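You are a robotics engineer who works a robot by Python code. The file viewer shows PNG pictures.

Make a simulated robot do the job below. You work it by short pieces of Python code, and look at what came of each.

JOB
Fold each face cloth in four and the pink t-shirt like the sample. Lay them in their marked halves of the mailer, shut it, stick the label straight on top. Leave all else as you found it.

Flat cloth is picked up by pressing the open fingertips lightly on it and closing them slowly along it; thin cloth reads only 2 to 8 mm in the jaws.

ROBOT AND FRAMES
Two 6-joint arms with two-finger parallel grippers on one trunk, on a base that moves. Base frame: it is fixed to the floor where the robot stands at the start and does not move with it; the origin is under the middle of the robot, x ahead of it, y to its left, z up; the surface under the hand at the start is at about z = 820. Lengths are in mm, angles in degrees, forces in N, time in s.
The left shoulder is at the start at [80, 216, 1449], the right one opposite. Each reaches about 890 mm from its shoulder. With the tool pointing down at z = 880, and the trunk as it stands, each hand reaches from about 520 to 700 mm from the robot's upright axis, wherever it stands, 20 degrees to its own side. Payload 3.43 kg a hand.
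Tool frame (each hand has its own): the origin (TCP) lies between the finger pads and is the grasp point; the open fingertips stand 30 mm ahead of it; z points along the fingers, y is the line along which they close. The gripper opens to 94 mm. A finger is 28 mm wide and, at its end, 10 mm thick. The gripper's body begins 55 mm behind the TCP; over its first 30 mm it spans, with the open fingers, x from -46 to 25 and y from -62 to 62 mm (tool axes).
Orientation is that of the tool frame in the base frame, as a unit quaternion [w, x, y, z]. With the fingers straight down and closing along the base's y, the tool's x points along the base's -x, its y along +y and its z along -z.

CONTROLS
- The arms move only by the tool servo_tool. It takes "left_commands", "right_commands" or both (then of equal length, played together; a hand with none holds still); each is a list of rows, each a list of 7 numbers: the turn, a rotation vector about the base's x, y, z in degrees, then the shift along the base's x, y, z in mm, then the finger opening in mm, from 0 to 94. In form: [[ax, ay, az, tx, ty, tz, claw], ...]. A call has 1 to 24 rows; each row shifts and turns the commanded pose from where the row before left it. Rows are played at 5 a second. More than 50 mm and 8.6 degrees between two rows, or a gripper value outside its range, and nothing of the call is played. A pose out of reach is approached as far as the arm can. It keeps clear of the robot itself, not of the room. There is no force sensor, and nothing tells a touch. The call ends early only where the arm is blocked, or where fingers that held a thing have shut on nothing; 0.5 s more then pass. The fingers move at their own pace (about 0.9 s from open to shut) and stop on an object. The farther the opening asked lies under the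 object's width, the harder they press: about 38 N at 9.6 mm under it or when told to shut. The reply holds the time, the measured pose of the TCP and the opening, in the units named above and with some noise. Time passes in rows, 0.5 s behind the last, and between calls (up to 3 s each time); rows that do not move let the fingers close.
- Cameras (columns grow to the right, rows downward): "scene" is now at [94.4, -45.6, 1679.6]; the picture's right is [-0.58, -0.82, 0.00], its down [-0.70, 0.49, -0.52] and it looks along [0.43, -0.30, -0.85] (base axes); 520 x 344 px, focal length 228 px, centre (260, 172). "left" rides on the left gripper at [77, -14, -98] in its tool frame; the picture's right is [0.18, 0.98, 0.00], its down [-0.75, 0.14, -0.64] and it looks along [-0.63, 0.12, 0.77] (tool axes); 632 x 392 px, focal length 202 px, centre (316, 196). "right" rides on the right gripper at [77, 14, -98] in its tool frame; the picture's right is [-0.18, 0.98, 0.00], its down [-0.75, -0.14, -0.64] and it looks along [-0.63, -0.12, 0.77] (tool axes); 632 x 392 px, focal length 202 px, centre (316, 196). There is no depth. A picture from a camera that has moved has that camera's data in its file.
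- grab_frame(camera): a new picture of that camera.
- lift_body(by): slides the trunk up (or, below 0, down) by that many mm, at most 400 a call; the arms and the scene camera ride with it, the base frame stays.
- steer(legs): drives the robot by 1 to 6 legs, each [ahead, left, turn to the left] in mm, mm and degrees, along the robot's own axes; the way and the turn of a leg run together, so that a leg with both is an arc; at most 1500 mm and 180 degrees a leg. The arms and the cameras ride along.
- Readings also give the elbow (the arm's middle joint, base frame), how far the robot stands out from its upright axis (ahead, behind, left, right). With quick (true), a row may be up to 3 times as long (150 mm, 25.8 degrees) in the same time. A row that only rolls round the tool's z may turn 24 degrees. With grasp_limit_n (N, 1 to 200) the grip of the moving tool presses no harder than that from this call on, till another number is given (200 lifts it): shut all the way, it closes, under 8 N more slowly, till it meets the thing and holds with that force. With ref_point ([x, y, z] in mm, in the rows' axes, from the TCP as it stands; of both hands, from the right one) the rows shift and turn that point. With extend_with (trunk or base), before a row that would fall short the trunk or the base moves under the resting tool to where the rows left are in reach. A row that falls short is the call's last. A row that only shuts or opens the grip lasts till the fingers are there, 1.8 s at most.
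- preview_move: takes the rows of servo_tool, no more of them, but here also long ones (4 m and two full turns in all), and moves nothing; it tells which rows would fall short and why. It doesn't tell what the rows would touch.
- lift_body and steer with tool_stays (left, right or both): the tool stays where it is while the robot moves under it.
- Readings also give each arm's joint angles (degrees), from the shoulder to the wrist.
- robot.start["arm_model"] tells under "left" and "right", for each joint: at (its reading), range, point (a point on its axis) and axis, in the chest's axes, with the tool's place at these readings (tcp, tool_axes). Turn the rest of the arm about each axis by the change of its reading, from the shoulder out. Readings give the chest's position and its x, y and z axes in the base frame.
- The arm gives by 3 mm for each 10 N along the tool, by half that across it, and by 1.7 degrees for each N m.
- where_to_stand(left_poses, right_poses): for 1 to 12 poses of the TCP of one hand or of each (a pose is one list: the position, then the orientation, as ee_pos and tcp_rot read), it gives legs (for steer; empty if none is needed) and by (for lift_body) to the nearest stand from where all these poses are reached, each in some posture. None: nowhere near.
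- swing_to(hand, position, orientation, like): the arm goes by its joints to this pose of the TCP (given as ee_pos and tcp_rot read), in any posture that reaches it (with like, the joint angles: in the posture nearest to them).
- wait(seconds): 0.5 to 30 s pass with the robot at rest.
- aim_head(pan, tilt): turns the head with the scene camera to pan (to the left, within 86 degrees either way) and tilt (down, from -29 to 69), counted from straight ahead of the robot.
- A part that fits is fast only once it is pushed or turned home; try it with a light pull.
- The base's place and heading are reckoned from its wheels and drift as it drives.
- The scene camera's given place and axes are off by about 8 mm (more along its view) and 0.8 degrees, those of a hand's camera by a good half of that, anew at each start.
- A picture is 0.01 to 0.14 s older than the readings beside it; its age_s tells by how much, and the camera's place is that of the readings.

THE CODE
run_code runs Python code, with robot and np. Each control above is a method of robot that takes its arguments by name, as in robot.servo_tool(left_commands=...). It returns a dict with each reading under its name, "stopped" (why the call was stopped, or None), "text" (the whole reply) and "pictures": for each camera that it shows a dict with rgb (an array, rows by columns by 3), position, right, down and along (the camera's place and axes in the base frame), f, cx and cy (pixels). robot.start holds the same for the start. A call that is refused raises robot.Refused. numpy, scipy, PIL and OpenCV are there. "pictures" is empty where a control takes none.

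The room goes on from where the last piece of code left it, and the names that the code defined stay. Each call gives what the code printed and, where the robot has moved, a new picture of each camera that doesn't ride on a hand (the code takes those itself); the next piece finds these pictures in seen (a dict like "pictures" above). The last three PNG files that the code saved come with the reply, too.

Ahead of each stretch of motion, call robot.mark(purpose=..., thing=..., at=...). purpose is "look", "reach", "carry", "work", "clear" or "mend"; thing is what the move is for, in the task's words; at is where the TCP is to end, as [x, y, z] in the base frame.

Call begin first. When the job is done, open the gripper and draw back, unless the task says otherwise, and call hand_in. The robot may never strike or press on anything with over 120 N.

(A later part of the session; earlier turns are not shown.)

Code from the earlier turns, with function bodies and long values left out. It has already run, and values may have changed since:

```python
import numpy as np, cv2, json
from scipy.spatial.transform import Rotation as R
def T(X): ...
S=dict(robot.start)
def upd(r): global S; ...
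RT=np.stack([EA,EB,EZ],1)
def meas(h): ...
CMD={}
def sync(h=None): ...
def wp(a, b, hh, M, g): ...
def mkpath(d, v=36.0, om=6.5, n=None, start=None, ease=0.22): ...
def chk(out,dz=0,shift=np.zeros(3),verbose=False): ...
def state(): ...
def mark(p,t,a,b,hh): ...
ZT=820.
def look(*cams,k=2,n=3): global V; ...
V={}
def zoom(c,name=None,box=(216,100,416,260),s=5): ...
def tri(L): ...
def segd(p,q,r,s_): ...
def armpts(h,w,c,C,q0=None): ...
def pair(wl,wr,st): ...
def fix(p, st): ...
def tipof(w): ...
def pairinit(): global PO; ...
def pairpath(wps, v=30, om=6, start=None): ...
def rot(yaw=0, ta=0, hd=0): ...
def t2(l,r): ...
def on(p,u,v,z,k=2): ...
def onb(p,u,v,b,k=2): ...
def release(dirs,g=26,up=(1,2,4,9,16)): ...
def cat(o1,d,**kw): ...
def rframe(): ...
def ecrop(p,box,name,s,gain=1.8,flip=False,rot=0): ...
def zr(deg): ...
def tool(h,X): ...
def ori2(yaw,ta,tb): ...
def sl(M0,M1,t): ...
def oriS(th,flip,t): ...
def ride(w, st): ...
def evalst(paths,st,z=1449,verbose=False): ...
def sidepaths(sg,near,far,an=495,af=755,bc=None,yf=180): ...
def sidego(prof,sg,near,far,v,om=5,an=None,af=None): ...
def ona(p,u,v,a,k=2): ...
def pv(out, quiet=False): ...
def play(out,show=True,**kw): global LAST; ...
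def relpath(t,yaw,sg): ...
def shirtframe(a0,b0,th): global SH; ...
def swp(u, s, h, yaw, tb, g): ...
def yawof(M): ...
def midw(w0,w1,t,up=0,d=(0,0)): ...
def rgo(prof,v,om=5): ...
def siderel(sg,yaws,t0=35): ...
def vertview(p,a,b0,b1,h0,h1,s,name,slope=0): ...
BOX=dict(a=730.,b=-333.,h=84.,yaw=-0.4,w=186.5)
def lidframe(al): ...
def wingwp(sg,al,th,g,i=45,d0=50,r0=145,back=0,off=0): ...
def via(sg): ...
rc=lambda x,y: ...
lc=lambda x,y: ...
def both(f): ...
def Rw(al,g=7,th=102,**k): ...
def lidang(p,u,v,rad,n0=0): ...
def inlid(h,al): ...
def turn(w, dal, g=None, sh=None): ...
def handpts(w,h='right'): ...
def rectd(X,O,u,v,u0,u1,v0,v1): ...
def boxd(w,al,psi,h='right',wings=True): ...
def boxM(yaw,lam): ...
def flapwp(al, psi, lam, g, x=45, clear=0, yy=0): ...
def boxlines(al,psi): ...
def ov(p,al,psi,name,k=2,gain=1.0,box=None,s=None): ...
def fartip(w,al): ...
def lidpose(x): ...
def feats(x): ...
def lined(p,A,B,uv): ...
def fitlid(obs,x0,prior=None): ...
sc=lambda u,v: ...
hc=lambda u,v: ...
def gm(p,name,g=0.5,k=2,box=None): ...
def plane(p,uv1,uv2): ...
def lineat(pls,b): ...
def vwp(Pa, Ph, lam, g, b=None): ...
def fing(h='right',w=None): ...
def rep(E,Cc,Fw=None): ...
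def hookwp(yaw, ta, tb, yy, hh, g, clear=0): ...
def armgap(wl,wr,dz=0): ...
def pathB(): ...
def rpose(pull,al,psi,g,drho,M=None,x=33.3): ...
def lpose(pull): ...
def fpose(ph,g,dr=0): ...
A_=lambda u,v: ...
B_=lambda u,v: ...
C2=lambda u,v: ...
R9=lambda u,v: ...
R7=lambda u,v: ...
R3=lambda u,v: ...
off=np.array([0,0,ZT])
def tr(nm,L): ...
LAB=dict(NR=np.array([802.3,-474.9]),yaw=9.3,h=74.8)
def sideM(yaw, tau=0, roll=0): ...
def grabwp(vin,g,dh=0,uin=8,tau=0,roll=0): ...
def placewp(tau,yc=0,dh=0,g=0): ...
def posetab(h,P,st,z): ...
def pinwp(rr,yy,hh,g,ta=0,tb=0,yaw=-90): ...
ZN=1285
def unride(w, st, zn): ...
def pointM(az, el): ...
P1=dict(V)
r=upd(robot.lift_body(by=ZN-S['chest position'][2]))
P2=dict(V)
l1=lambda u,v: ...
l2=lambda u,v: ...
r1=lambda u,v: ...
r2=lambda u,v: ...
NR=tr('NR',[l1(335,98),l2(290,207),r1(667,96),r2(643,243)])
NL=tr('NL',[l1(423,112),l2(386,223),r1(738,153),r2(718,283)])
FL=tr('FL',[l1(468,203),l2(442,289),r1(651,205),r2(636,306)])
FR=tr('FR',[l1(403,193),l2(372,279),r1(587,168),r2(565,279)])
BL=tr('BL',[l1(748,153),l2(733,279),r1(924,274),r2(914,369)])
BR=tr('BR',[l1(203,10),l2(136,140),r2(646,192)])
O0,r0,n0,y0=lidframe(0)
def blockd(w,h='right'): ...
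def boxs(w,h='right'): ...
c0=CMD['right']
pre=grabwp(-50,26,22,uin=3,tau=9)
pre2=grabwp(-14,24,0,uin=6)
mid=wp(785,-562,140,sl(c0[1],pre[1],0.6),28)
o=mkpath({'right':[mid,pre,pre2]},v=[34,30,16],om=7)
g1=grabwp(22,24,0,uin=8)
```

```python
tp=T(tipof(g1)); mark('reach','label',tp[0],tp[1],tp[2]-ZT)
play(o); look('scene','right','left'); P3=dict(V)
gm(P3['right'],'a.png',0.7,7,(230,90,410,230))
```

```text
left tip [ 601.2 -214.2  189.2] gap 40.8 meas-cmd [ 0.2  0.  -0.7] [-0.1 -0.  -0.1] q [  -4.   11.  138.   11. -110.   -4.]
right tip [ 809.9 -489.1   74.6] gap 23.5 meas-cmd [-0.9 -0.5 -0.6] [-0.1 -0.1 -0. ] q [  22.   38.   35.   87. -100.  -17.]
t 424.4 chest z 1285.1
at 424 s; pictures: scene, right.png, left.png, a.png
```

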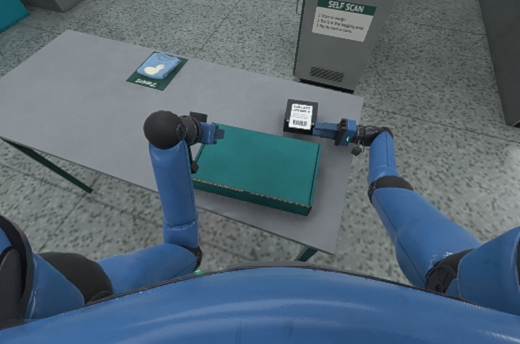

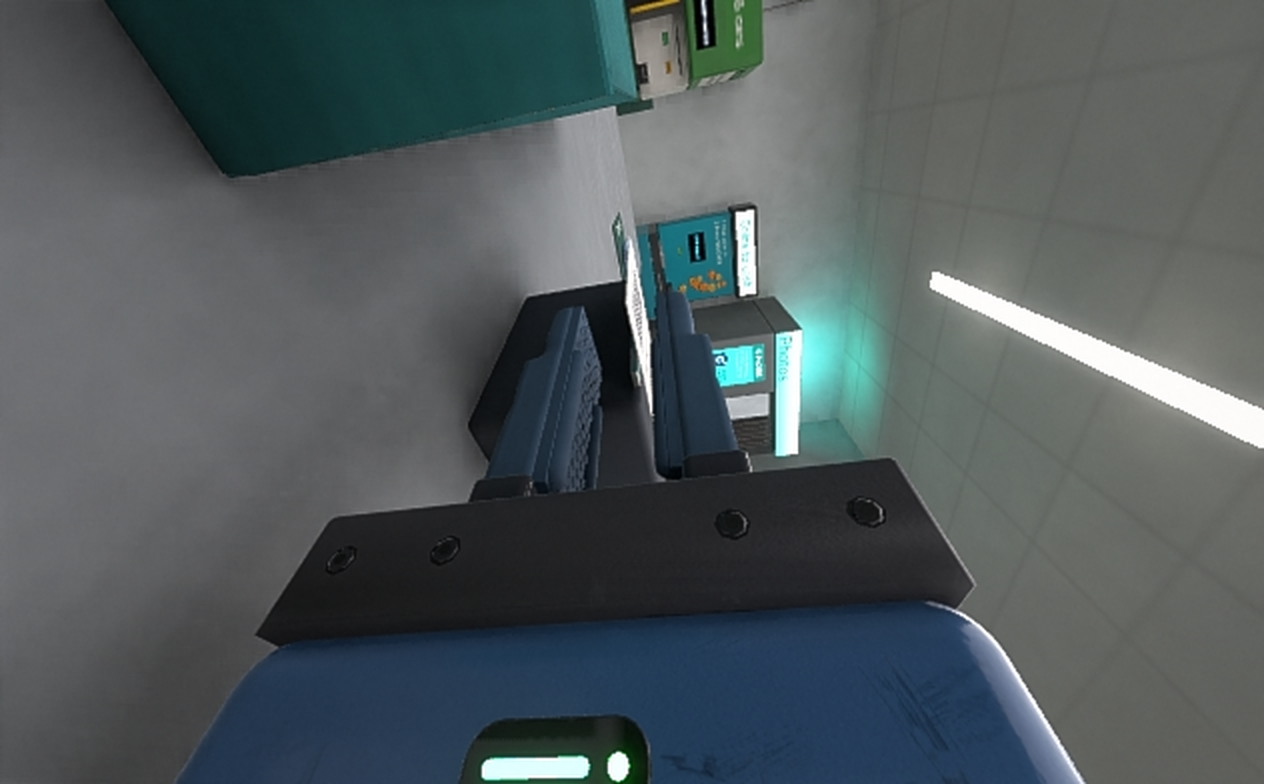

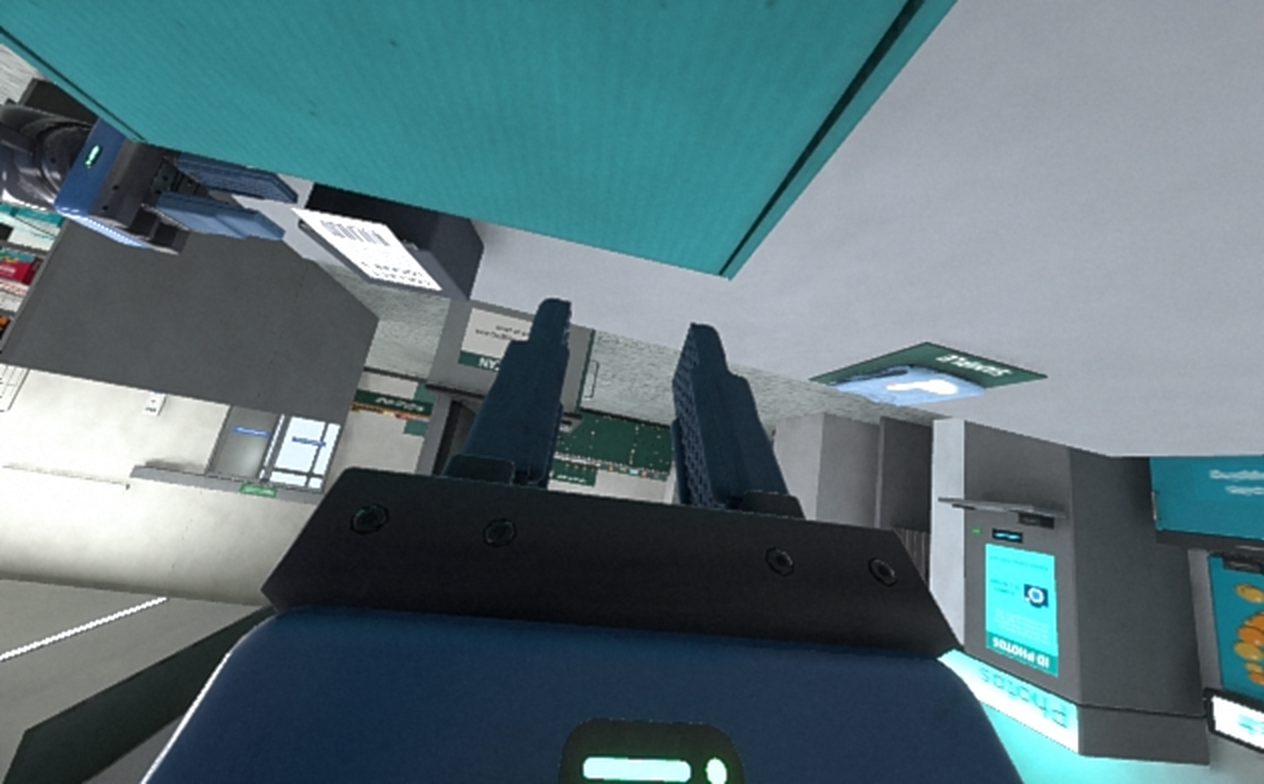

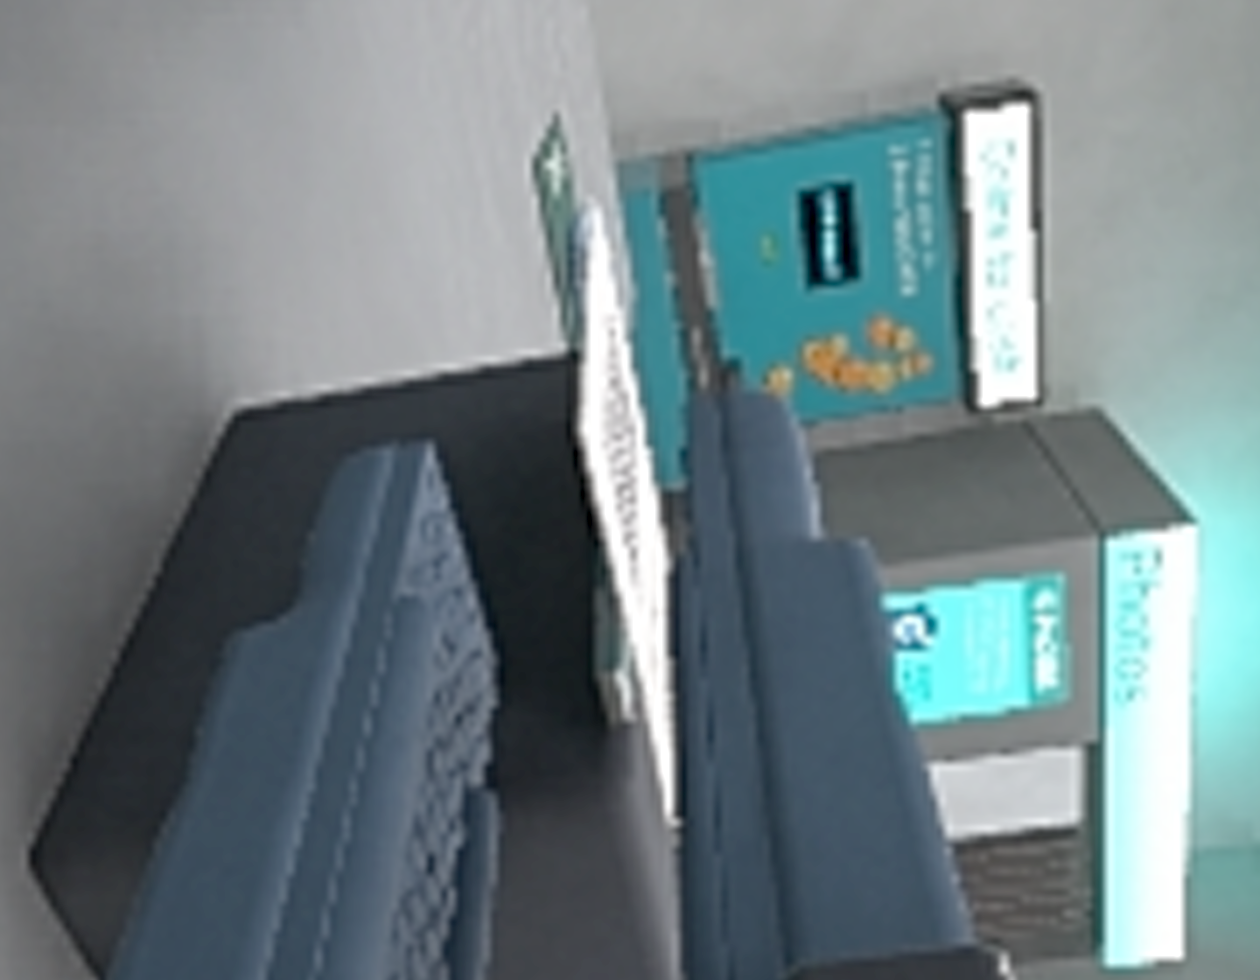

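```python
print(tri([(P3['right'],312.6,150.7),r1(667,96),r2(643,243),l1(335,98)]))
LAB['h']=75.8
g1=grabwp(28,20,0,uin=8.5)
o=mkpath({'right':[g1]},v=14); o['right']+= [(g1[0],g1[1],0)]
print([blockd(w) for w in o['right']][-2:]); ok=chk(o); t=pv(o)['text']
if ok and 'every row is in reach' in t:
    play(o); look('scene','right','left'); P4=dict(V)
    gm(P4['right'],'a.png',0.7,7,(230,90,410,230)); gm(P4['left'],'b.png',0.8,7,(70,70,250,160)); zoom('scene','c.png',(270,85,370,155),12)
```

```text
(array([ 802.4, -475.4,  895.5]), [[0.2, 0.5], [0.3, -0.2], [-0.2, 0.3], [-0.0, -0.3]])
[(np.float64(10.5), np.float64(6.6)), (np.float64(10.5), np.float64(4.1))]
right rows 5 err 0.0 [] min [  17.   37.   35.   87. -100.  -17.] max [ 21.  38.  37.  88. -96. -16.] step [1. 1. 1. 0. 1. 1.]
PV: every row is in reach
left tip [ 601.2 -214.   189.2] gap 40.8 meas-cmd [ 0.3  0.2 -0.7] [-0.1 -0.  -0.1] q [  -4.   11.  138.   11. -110.   -4.]
right tip [ 806.7 -446.8   75.6] gap 4.3 meas-cmd [-0.2 -0.1 -0.1] [-0.2 -0.1  0.1] q [ 17.  37.  38.  88. -96. -16.]
t 426.1 chest z 1285.1
at 426 s; pictures: scene, a.png, b.png, c.png
```

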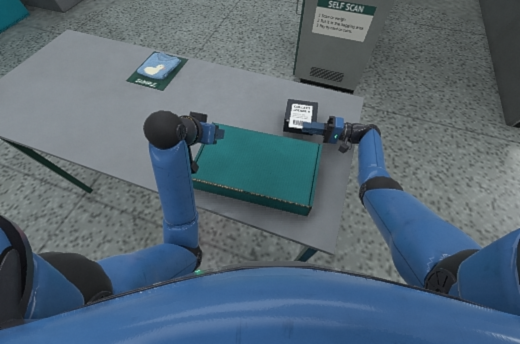

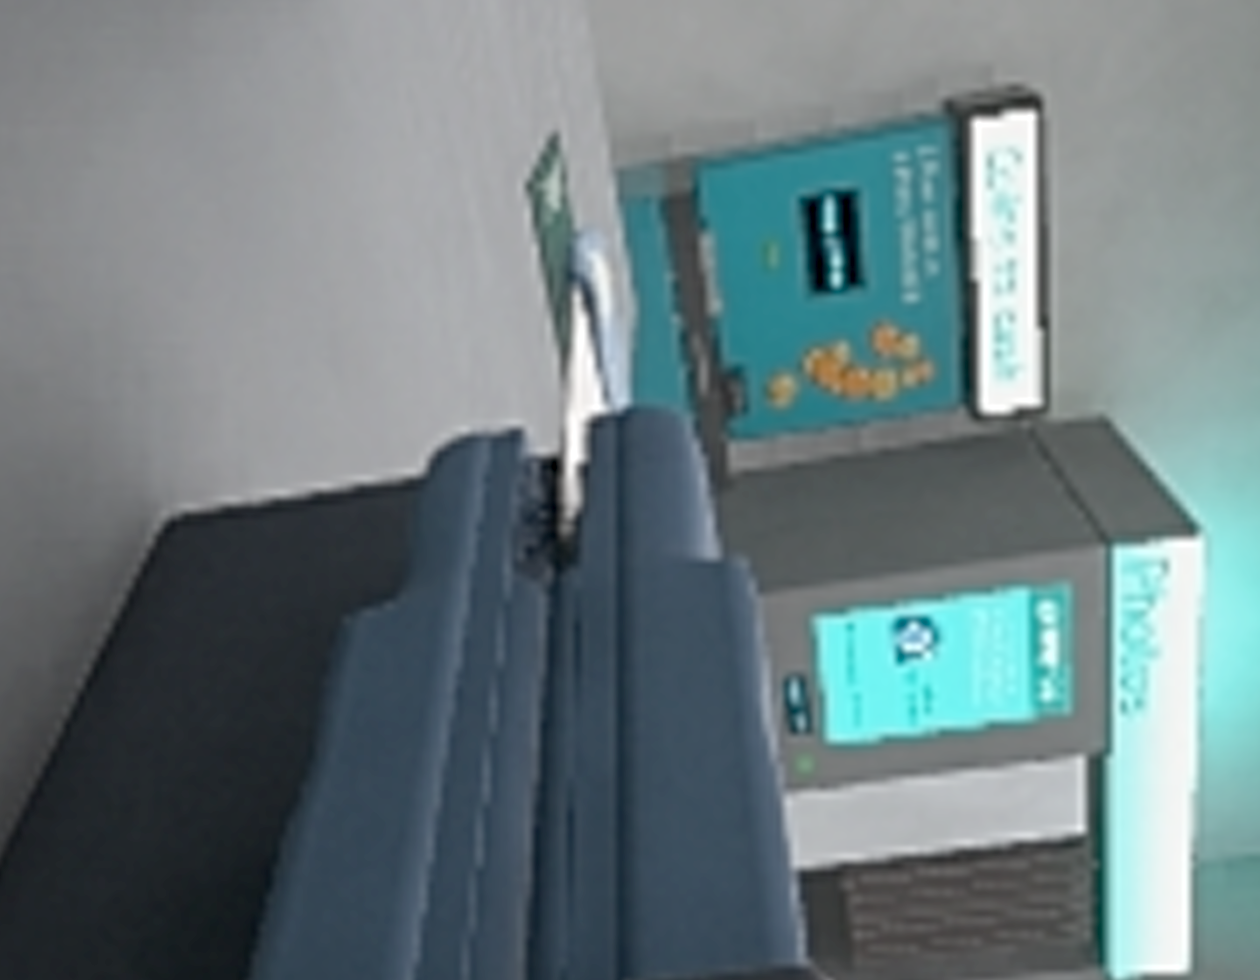

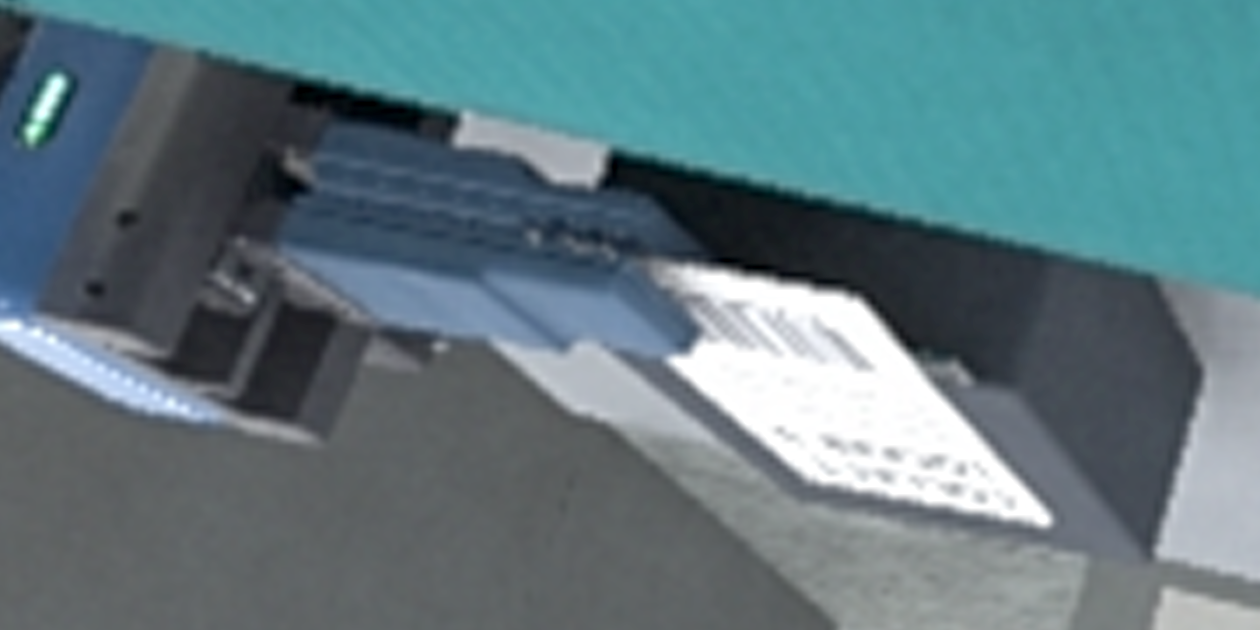

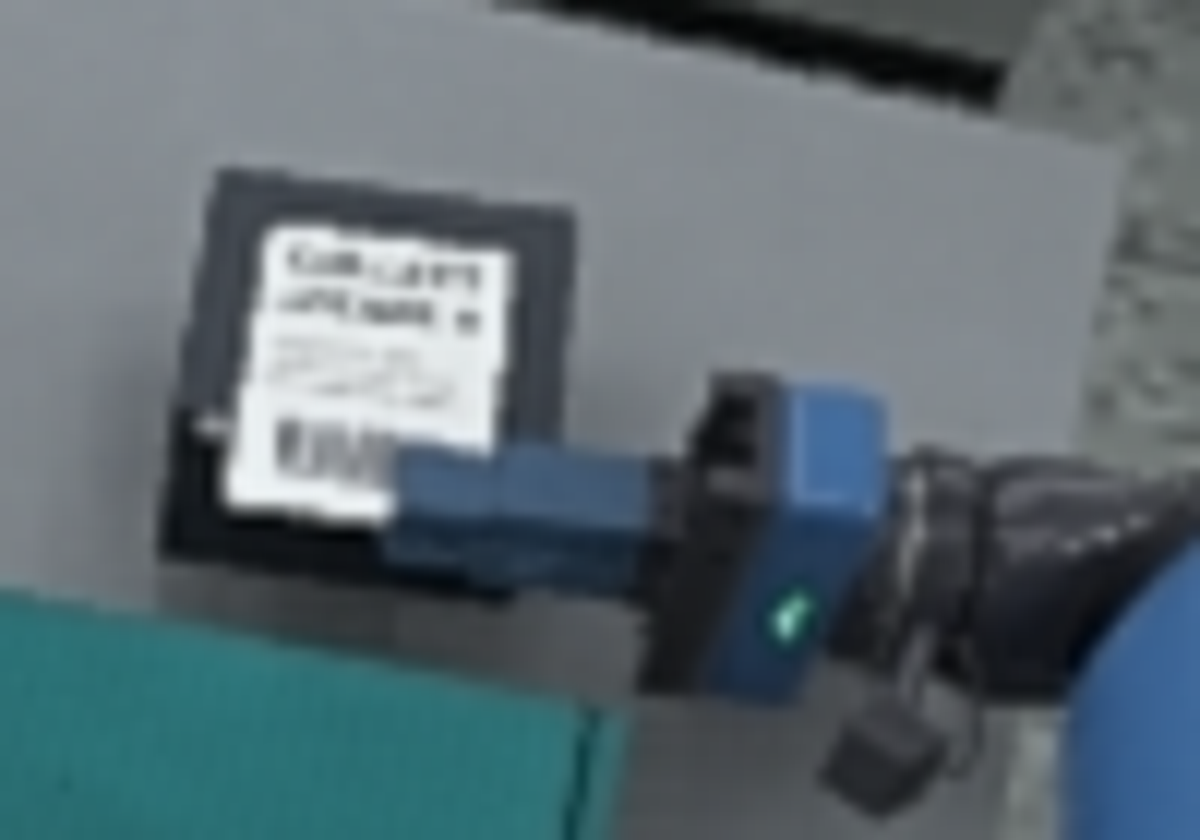

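```python
Y=np.radians(LAB['yaw']); uL=np.array([np.cos(Y),np.sin(Y),0]); vL=np.array([-uL[1],uL[0],0])
FE=np.r_[LAB['NR'],LAB['h']]+116*uL; G0=CMD['right']
def peel(deg,sh=(0,0)):
    Rm=RT@R.from_rotvec(np.radians(deg)*vL).as_matrix()@RT.T; Ob=RT@(FE+off)
    return (Ob+Rm@(G0[0]-Ob)+RT@(sh[0]*uL+[0,0,sh[1]]),Rm@G0[1],0)
Rr=[peel(1.5,(0,.5)),peel(4,(-.5,1.5)),peel(7.5,(-1,3)),peel(11,(-2,5)),peel(14,(-3,8)),peel(15,(-4,10))]
print([(T(tipof(w))-off).round().tolist() for w in Rr]); o={'right':Rr}; ok=chk(o); t=pv(o)['text']
if ok and 'every row is in reach' in t:
    tp=T(tipof(Rr[-1])); mark('work','label',tp[0],tp[1],tp[2]-ZT)
    play(o); look('scene','right','left'); P5=dict(V)
    gm(P5['right'],'a.png',0.7,7,(230,90,410,230)); gm(P5['left'],'b.png',0.8,7,(70,70,250,160)); zoom('scene','c.png',(270,85,370,155),12)
```

```text
[[807.0, -447.0, 79.0], [807.0, -447.0, 85.0], [807.0, -447.0, 93.0], [807.0, -447.0, 101.0], [807.0, -447.0, 110.0], [807.0, -447.0, 114.0]]
right rows 6 err 0.0 [] min [ 17.  33.  39.  88. -96. -13.] max [ 17.  36.  51.  89. -96.   9.] step [0. 1. 3. 0. 0. 6.]
PV: every row is in reach
left tip [ 601.2 -214.2  189.2] gap 40.8 meas-cmd [ 0.2  0.  -0.7] [-0.1 -0.  -0.1] q [  -4.   11.  138.   11. -110.   -4.]
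right tip [ 806. -447.  113.] gap 4.3 meas-cmd [-0.7 -0.2 -0.7] [ 0.2  0.  -0. ] q [ 17.  33.  51.  90. -96.   9.]
t 427.9 chest z 1285.1
at 428 s; pictures: scene, a.png, b.png, c.png
```

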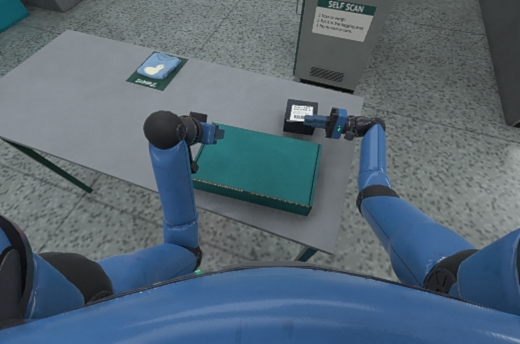

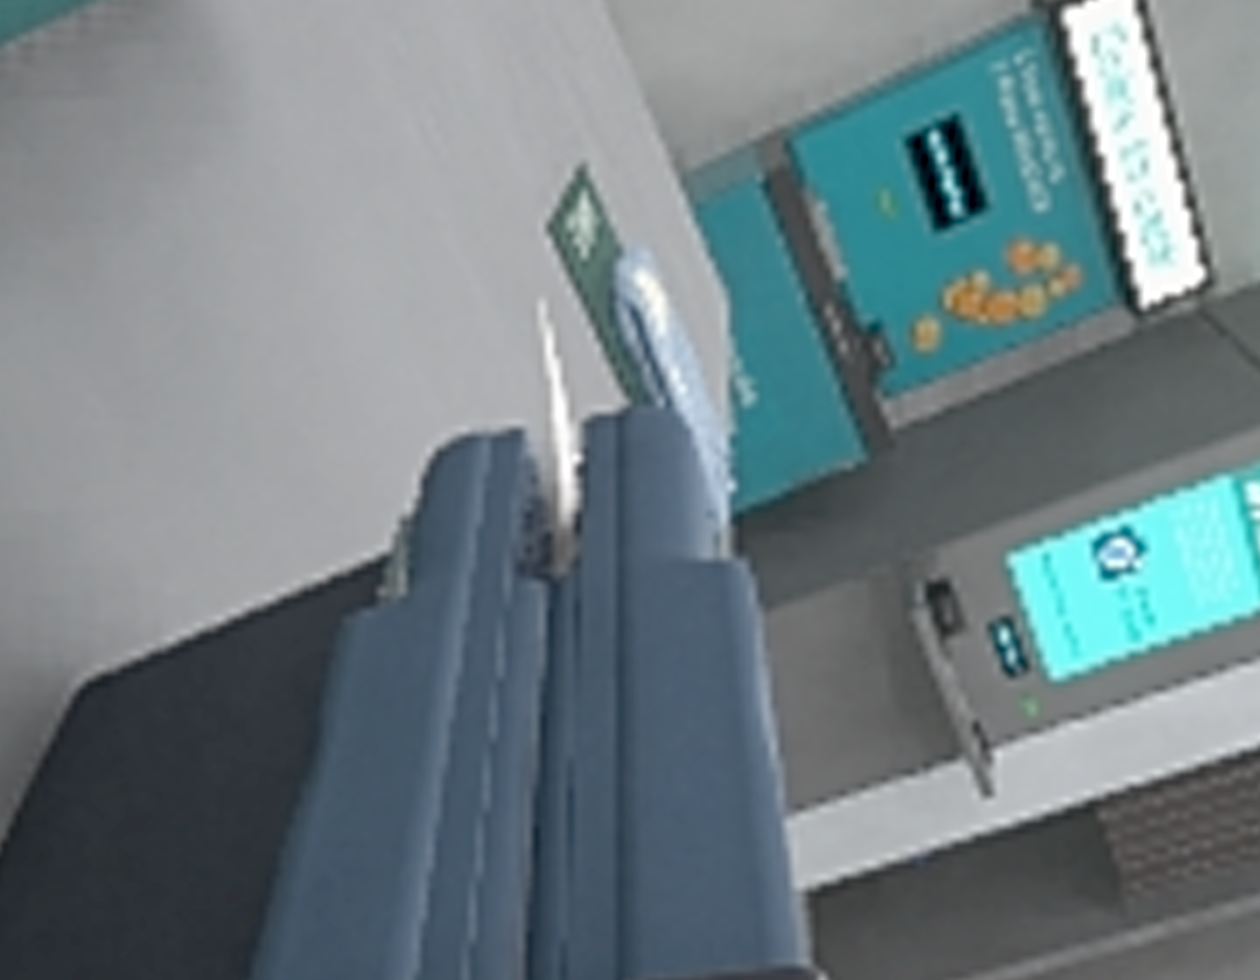

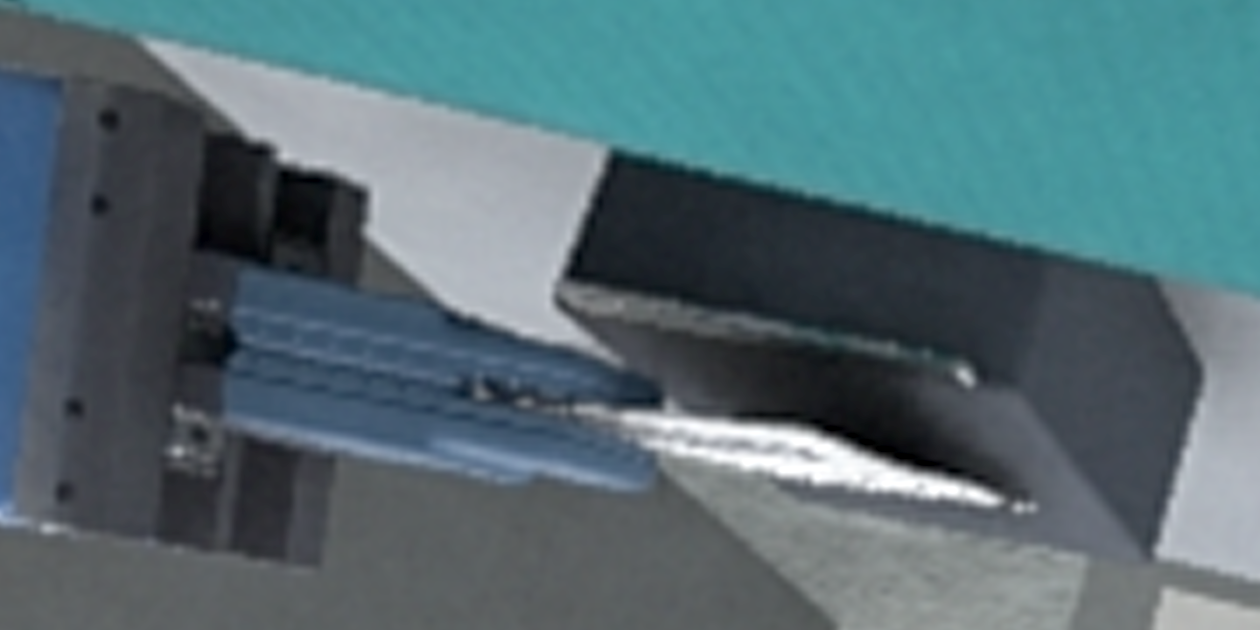

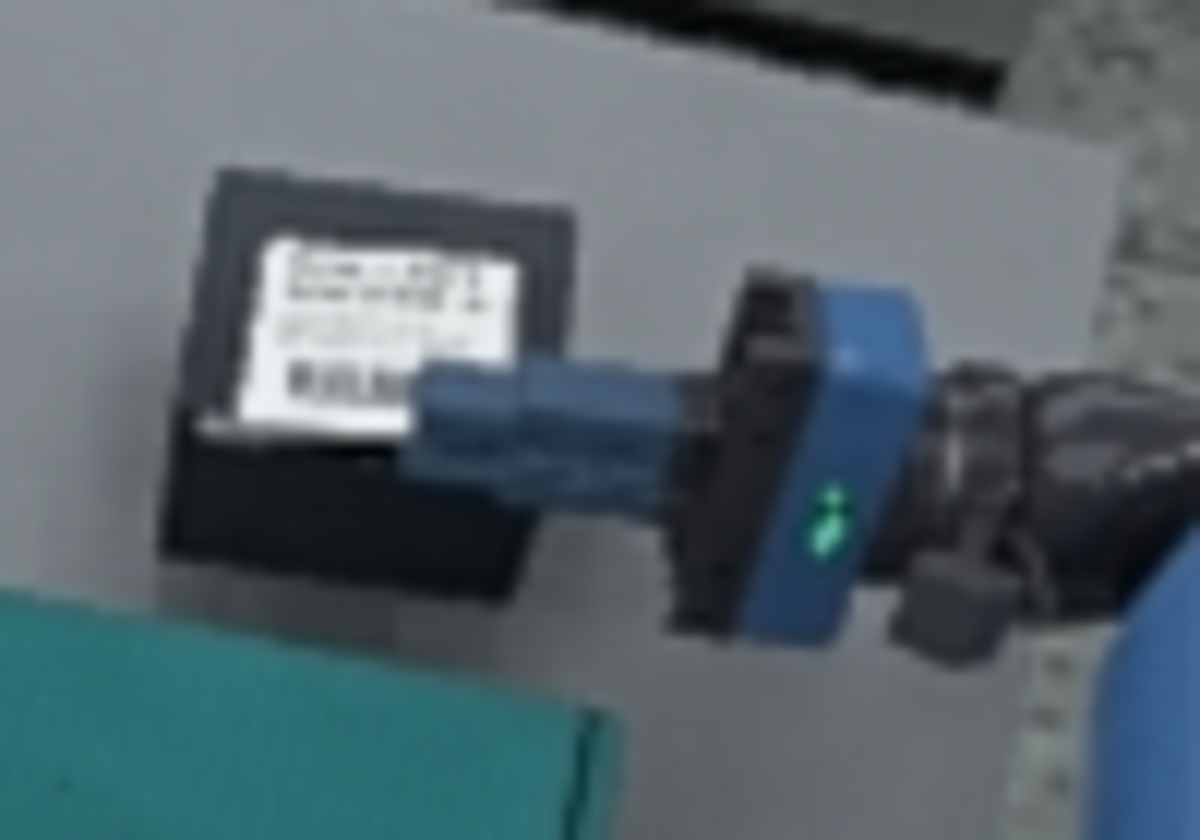

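```python
def placewp(tau,yc=0,dh=0,g=0,roll=0,rr=164.5,dyaw=0):
    P=O0+rr*r0+(yc+39-50*np.cos(np.radians(tau)))*y0; return wp(P[0],P[1],85.5+50*np.sin(np.radians(tau))+dh,sideM(BOX['yaw']+dyaw,tau,roll),g)
hv=placewp(27,0,62)
w1=wp(800,-446,150,sideM(8.6,2,10),0); w2=wp(740,-430,182,sideM(7,10,4),0)
o=mkpath({'right':[w1,w2,hv]},v=[16,26,30]); ok=chk(o); t=pv(o)['text']
print([boxs(w) for w in o['right']],[armgap(CMD['left'],w) for w in o['right']][-1])
if ok and 'every row is in reach' in t:
    tp=T(tipof(hv)); mark('carry','label',tp[0],tp[1],tp[2]-ZT)
    play(o); look('scene','right','left'); P6=dict(V)
    zoom('scene','scene.png',(190,85,370,225),7)
```

```text
right rows 14 err 0.0 [] min [ -8.   1.  53.  55. -96.  10.] max [ 17.  33. 128.  89. -91.  44.] step [ 5.  4. 10.  5.  1.  4.]
PV: every row is in reach
[np.float64(36.3), np.float64(36.3), np.float64(35.5), np.float64(35.5), np.float64(40.2), np.float64(49.1), np.float64(52.6), np.float64(55.3), np.float64(59.1), np.float64(62.4), np.float64(65.1), np.float64(66.9), np.float64(67.6), np.float64(67.5)] (222, 94)
left tip [ 601.1 -214.3  189.2] gap 40.8 meas-cmd [ 0.1 -0.1 -0.7] [-0.1 -0.  -0.1] q [  -4.   11.  138.   11. -110.   -4.]
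right tip [ 563.8 -348.6  169.6] gap 4.3 meas-cmd [-0.6 -0.2 -0.6] [ 0.1 -0.2  0.2] q [ -8.   1. 128.  56. -91.  44.]
t 431.3 chest z 1285.1
at 431 s; pictures: scene, right.png, left.png, scene.png
```

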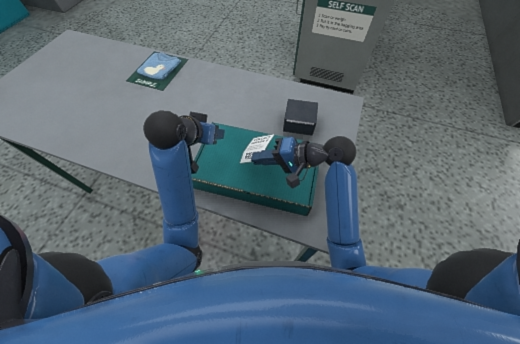

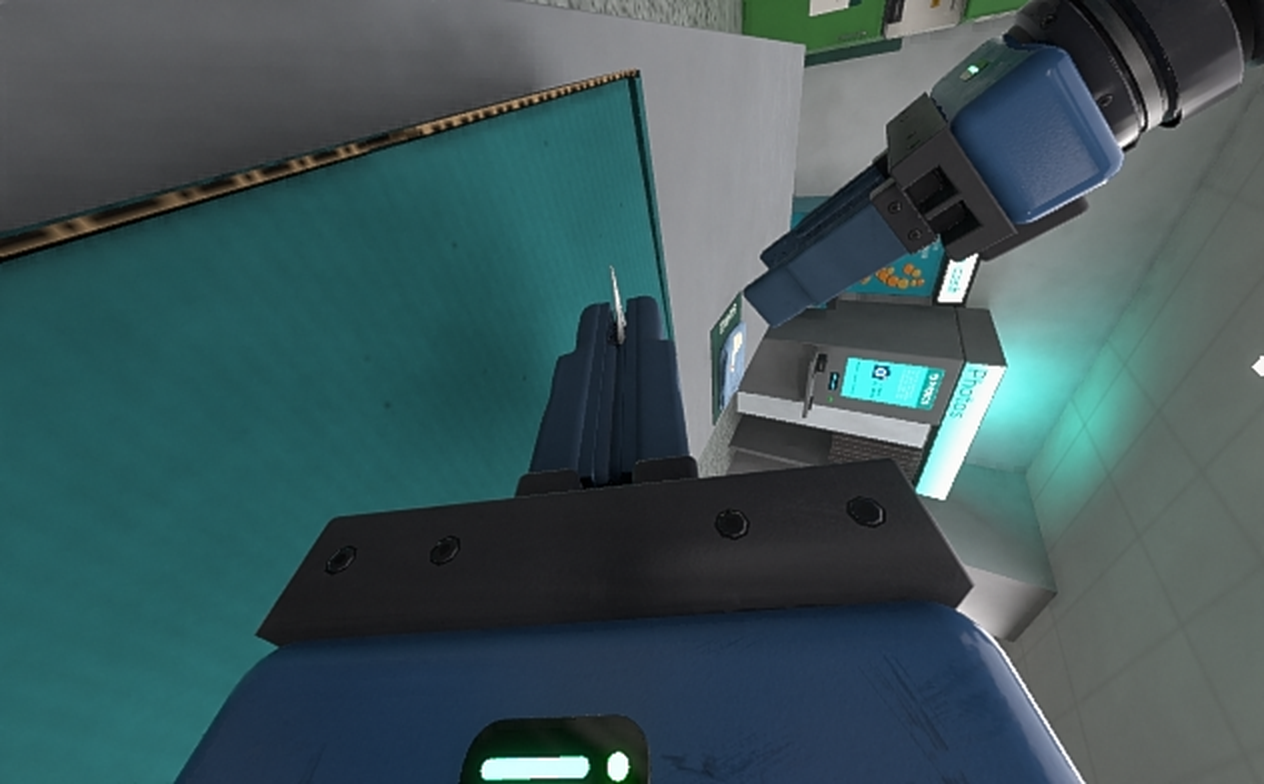

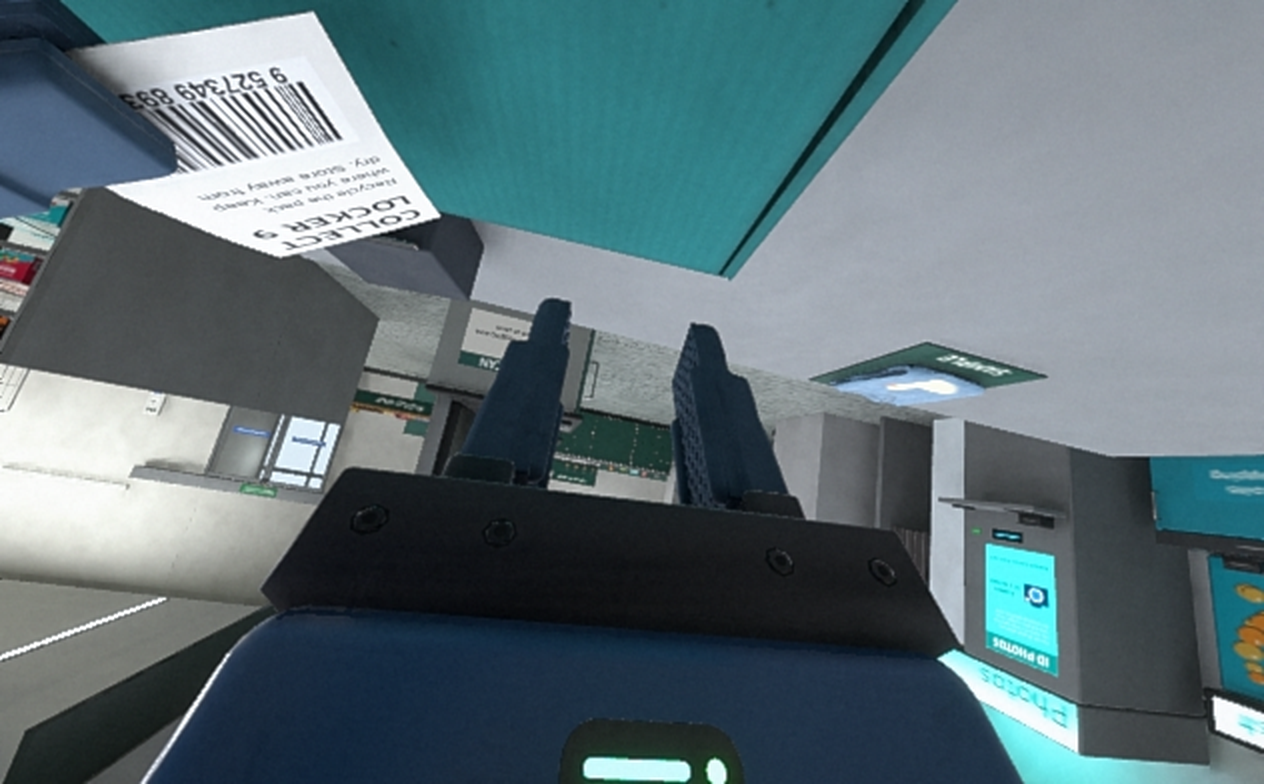

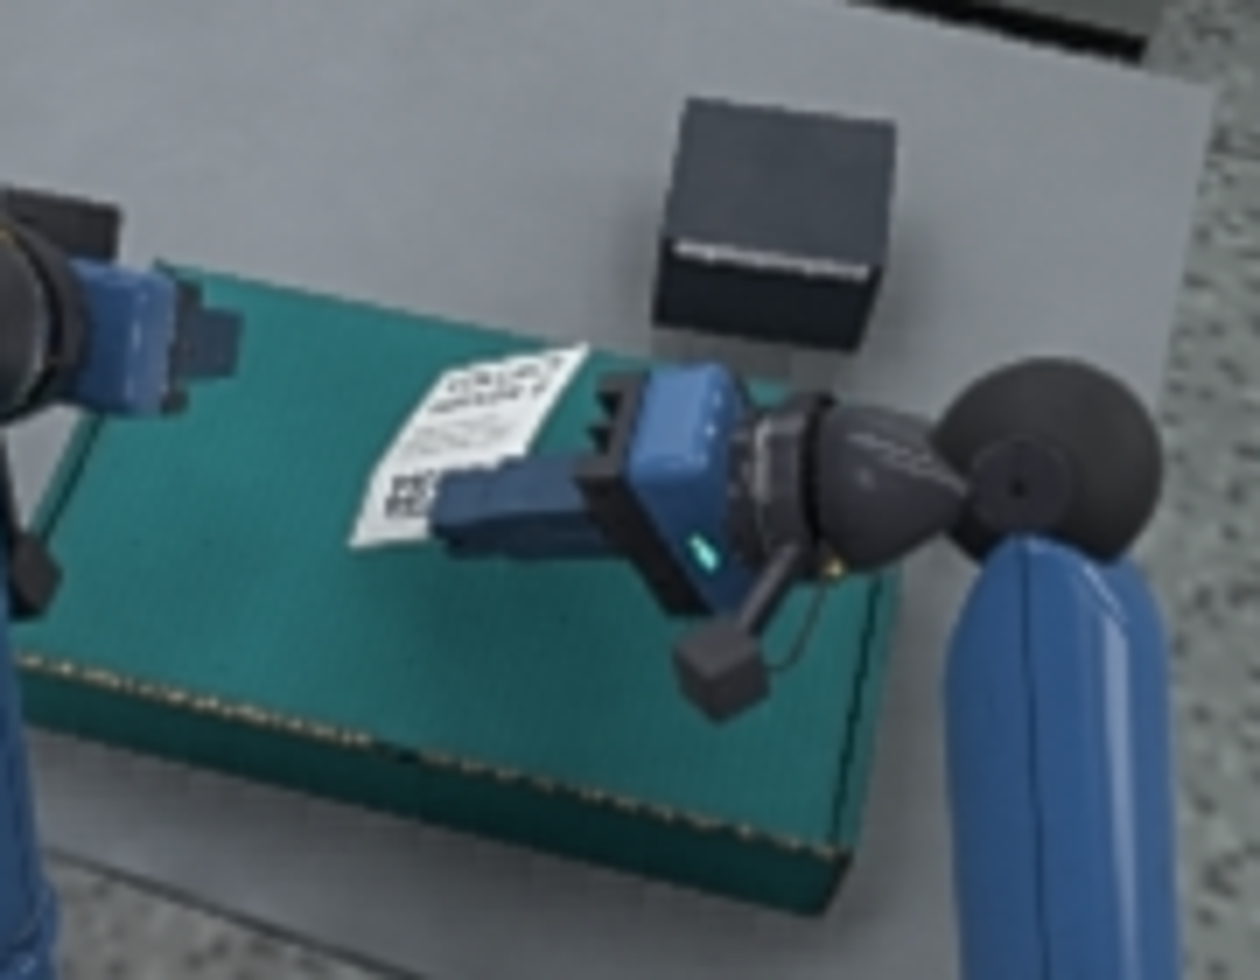

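```python
s6=lambda u,v:(V['scene'],190+u/7,85+v/7); l6=lambda u,v:(P6['left'],u/2,v/2); r6=lambda u,v:(P6['right'],u/2,v/2)
def inbox(X): D=X-O0; return np.array([D@r0,D@y0,X[2]]).round(1)
def intool(X,h='right'):
    p,M,g=meas(h); return (M.T@(RT@(X+off)-p)).round(1)
for nm,L in [('NL',[l6(315,12),s6(349,547),r6(611,267)]),('NL2',[l6(315,12),r6(611,267)]),('FL',[l6(442,217),s6(447,367)]),('FR',[l6(282,258),s6(590,341)])]:
    X=tr(nm,L); print('   box',inbox(X),'tool',intool(X))
print('front wall',[inbox(on(P6['right'],u,v,ZT+85)-off) for u,v in [(0,248),(330,157),(640,71)]])
gm(P6['left'],'a.png',0.9,5,(0,0,250,150))
```

```text
NL [ 552.9 -309.1  141.7] [[-0.7, -0.9], [0.1, -0.6], [-1.0, -1.3]]
   box [173.   34.5 141.7] tool [ 7.9 -6.7 78.5]
NL2 [ 553.7 -308.9  142. ] [[0.4, 1.6], [-0.5, -0.5]]
   box [172.2  34.6 142. ] tool [ 7.  -6.3 78.5]
FL [ 666.5 -311.7  123.7] [[0.4, 0.6], [0.1, 0.2]]
   box [ 59.9  23.4 123.7] tool [-105.1  -28.2   76.6]
FR [ 671.5 -377.6  163.6] [[0.0, 0.0], [0.0, 0.0]]
   box [ 59.9 -42.7 163.6] tool [-105.1  -22.6   -0.4]
front wall [array([233.9, -97. ,  85. ]), array([233.6, -24. ,  85. ]), array([232.6, 202.8,  85. ])]
at 431 s; pictures: a.png
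```

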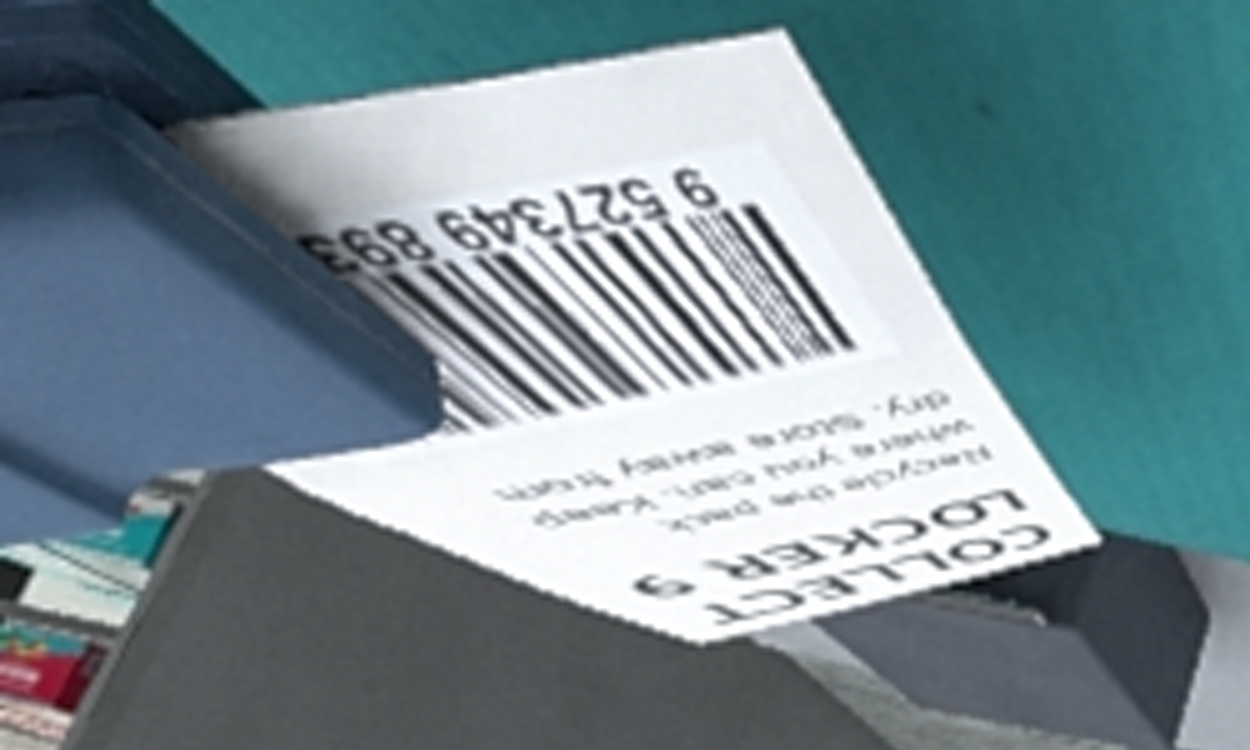

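```python
YT=-120.; YC=YT+8.5   # fingertips and the label's middle line, in the box's y
def lowwp(hh,roll,rr=168,yy=YT,g=0,tau=0):
    P=O0+rr*r0+yy*y0; return wp(P[0],P[1],hh,sideM(BOX['yaw'],tau,roll),g)
hvR=lowwp(142,6,166,YT-4); hvL=pinwp(62,YC+4,135,30,ta=6,yaw=0); prL=pinwp(62,YC+4,84,30,ta=0,yaw=0); loR=lowwp(112,6,168)
st=(156.1,-518.5,19.2)
for z in (1285,1385,1420):
    print(z,'R',posetab('right',[CMD['right'],hvR,loR],st,z)); print('     L',posetab('left',[hvL,prL,pinwp(160,YC,84,36,yaw=0),pinwp(160,YC,130,36,ta=8,yaw=0)],st,z))
print(boxs(loR),armgap(prL,loR,110),armgap(hvL,hvR,110))
```

```text
1285 R [([-7, 1, 129, 56, -92, 44], 0), ([20, -11, 114, 91, -95, 20], 0), ([19, -11, 110, 91, -95, 14], 0)]
     L [([-37, 33, 95, -3, -115, 20], 34), ([-36, 35, 84, 0, -115, 21], 19), ([-41, 17, 110, 0, -115, 26], 49), ([-43, 16, 119, -5, -115, 25], 53)]
1385 R [([-7, -6, 116, 57, -81, 29], 0), ([20, -10, 96, 90, -95, 2], 0), ([19, -9, 90, 89, -95, -4], 0)]
     L [([-37, 29, 86, -2, -110, 21], 0), ([-36, 31, 73, 0, -105, 21], 0), ([-41, 17, 96, 0, -113, 26], 0), ([-43, 15, 107, -4, -115, 26], 0)]
1420 R [([-7, -7, 111, 58, -77, 23], 0), ([20, -9, 88, 89, -95, -5], 0), ([19, -7, 81, 89, -94, -10], 0)]
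     L [([-37, 28, 82, -2, -104, 21], 0), ([-36, 31, 68, 0, -99, 21], 0), ([-41, 16, 91, 0, -107, 26], 0), ([-43, 13, 103, -4, -109, 26], 0)]
6.0 (160, 61) (165, 58)
at 431 s; pictures: none, as the robot has not moved
```

```python
tp=T(tipof(hvR)); mark('carry','label',tp[0],tp[1],tp[2]-ZT)
r=upd(robot.lift_body(by=140,tool_stays='both')); print(r['stopped'])
sync(); CMD['right']=(CMD['right'][0],CMD['right'][1],0); state()
hvL=pinwp(62,YC+6,140,30,ta=5,yaw=0)
cR,cL=CMD['right'],CMD['left']
mR=(0.35*cR[0]+0.65*hvR[0]+[0,0,12],sl(cR[1],hvR[1],0.5),0)
mL=wp(655,-310,185,sl(cL[1],hvL[1],0.55),34)
o=mkpath({'right':[mR,hvR],'left':[mL,hvL]},v=[24,24]); ok=chk(o); t=pv(o)['text']
print([boxs(w) for w in o['right']]); print([armgap(l,w) for l,w in zip(o['left'],o['right'])])
def labpts(w,droop=28):
    p,M,g=w; P=[(7.5-113*s,-3-droop*s**1.5,z) for s in np.linspace(0,1,8) for z in np.linspace(0,78,5)]
    return (p+np.array(P)@M.T)@RT-off
print([round(np.linalg.norm(labpts(w)[:,None]-handpts(l,'left')[None],axis=2).min()) for l,w in zip(o['left'],o['right'])],[round(labpts(w)[:,2].min()) for w in o['right']])
```

```text
None
left tip [ 600.7 -214.2  188.4] gap 40.8 meas-cmd [0. 0. 0.] [0. 0. 0.] q [ -4.  -4. 125.  10. -82.  -9.]
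right tip [ 563.4 -348.5  168.8] gap 4.3 meas-cmd [0. 0. 0.] [0. 0. 0.] q [ -8.  -6. 110.  58. -77.  22.]
t 433.7 chest z 1423.5
right rows 13 err 0.0 [] min [ -6. -10.  87.  60. -95.  -5.] max [ 20.  -7. 109.  89. -77.  20.] step [4. 1. 3. 4. 2. 3.]
left rows 13 err 0.0 [] min [ -36.   -2.   81.   -3. -106.   -7.] max [ -6.  29. 124.   9. -84.  21.] step [4. 4. 5. 3. 4. 3.]
PV: every row is in reach
[np.float64(63.5), np.float64(58.0), np.float64(51.9), np.float64(45.7), np.float64(39.3), np.float64(33.0), np.float64(27.2), np.float64(21.1), np.float64(14.8), np.float64(9.8), np.float64(8.6), np.float64(9.9), np.float64(10.0)]
[(223, 95), (225, 97), (227, 100), (228, 100), (228, 101), (225, 99), (220, 94), (213, 89), (206, 85), (197, 80), (186, 76), (175, 67), (169, 62)]
[75, 76, 75, 74, 71, 66, 61, 55, 49, 44, 39, 34, 31] [120, 119, 118, 117, 116, 114, 113, 111, 109, 107, 104, 101, 100]
at 434 s; pictures: scene
```

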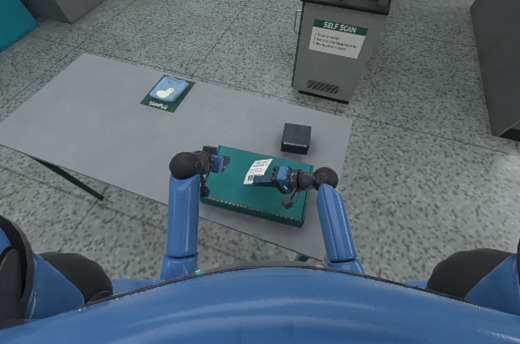

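```python
def bodyd(w):
    p,M,g=w; P=[(x,y,z) for x in (-25,0,25) for y in np.linspace(-62,62,32) for z in (-55,-70,-85)]+[(x,s*(g/2+yy),z) for s in (-1,1) for x in (-16,16) for yy in (10,24) for z in (-45,-55)]+[(x,y,-55) for x in (-46,) for y in (-18,0,18)]
    X=(p+np.array(P,float)@M.T)@RT-off-O0; L=np.stack([X@r0,X@y0,X[:,2]+84],1)
    return round(float(np.linalg.norm(np.maximum(np.maximum(np.array([-2,-199,0])-L,L-np.array([236,199,86])),0),axis=1).min()),1)
mR=(0.2*cR[0]+0.8*hvR[0]+[0,0,24],sl(cR[1],hvR[1],0.62),0); mL=wp(662,-335,180,sl(cL[1],hvL[1],0.62),33)
o=mkpath({'right':[mR,hvR],'left':[mL,hvL]},v=[24,20]); ok=chk(o); t=pv(o)['text']
d=[bodyd(w) for w in o['right']]; print(d,bodyd(lowwp(112,6,168)),bodyd(lowwp(116,6,168,g=14)))
if ok and 'every row is in reach' in t and min(d)>8:
    play(o); look('scene','right','left'); P7=dict(V); zoom('scene','scene.png',(220,130,360,240),9)
```

```text
right rows 14 err 0.0 [] min [ -6. -10.  87.  60. -95.  -5.] max [ 20.  -7. 109.  89. -78.  20.] step [4. 1. 3. 4. 2. 3.]
left rows 14 err 0.0 [] min [ -36.   -2.   81.   -3. -106.   -7.] max [ -6.  29. 124.   9. -84.  21.] step [4. 4. 4. 3. 4. 4.]
PV: every row is in reach
[63.8, 59.3, 54.4, 49.6, 44.9, 40.3, 35.8, 32.0, 27.0, 21.4, 15.8, 11.6, 10.6, 10.0] 0.5 0.0
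left tip [ 673.9 -440.3  141.3] gap 31.6 meas-cmd [-0.3  0.1  1.3] [-0.1 -0.2  0.2] q [ -36.   29.   81.   -2. -105.   21.]
right tip [ 571.8 -466.6  143.1] gap 4.3 meas-cmd [0.  0.  1.2] [-0.2  0.2  0. ] q [ 20.  -8.  88.  89. -94.  -4.]
t 437.0 chest z 1423.1
at 437 s; pictures: scene, right.png, left.png, scene.png
```

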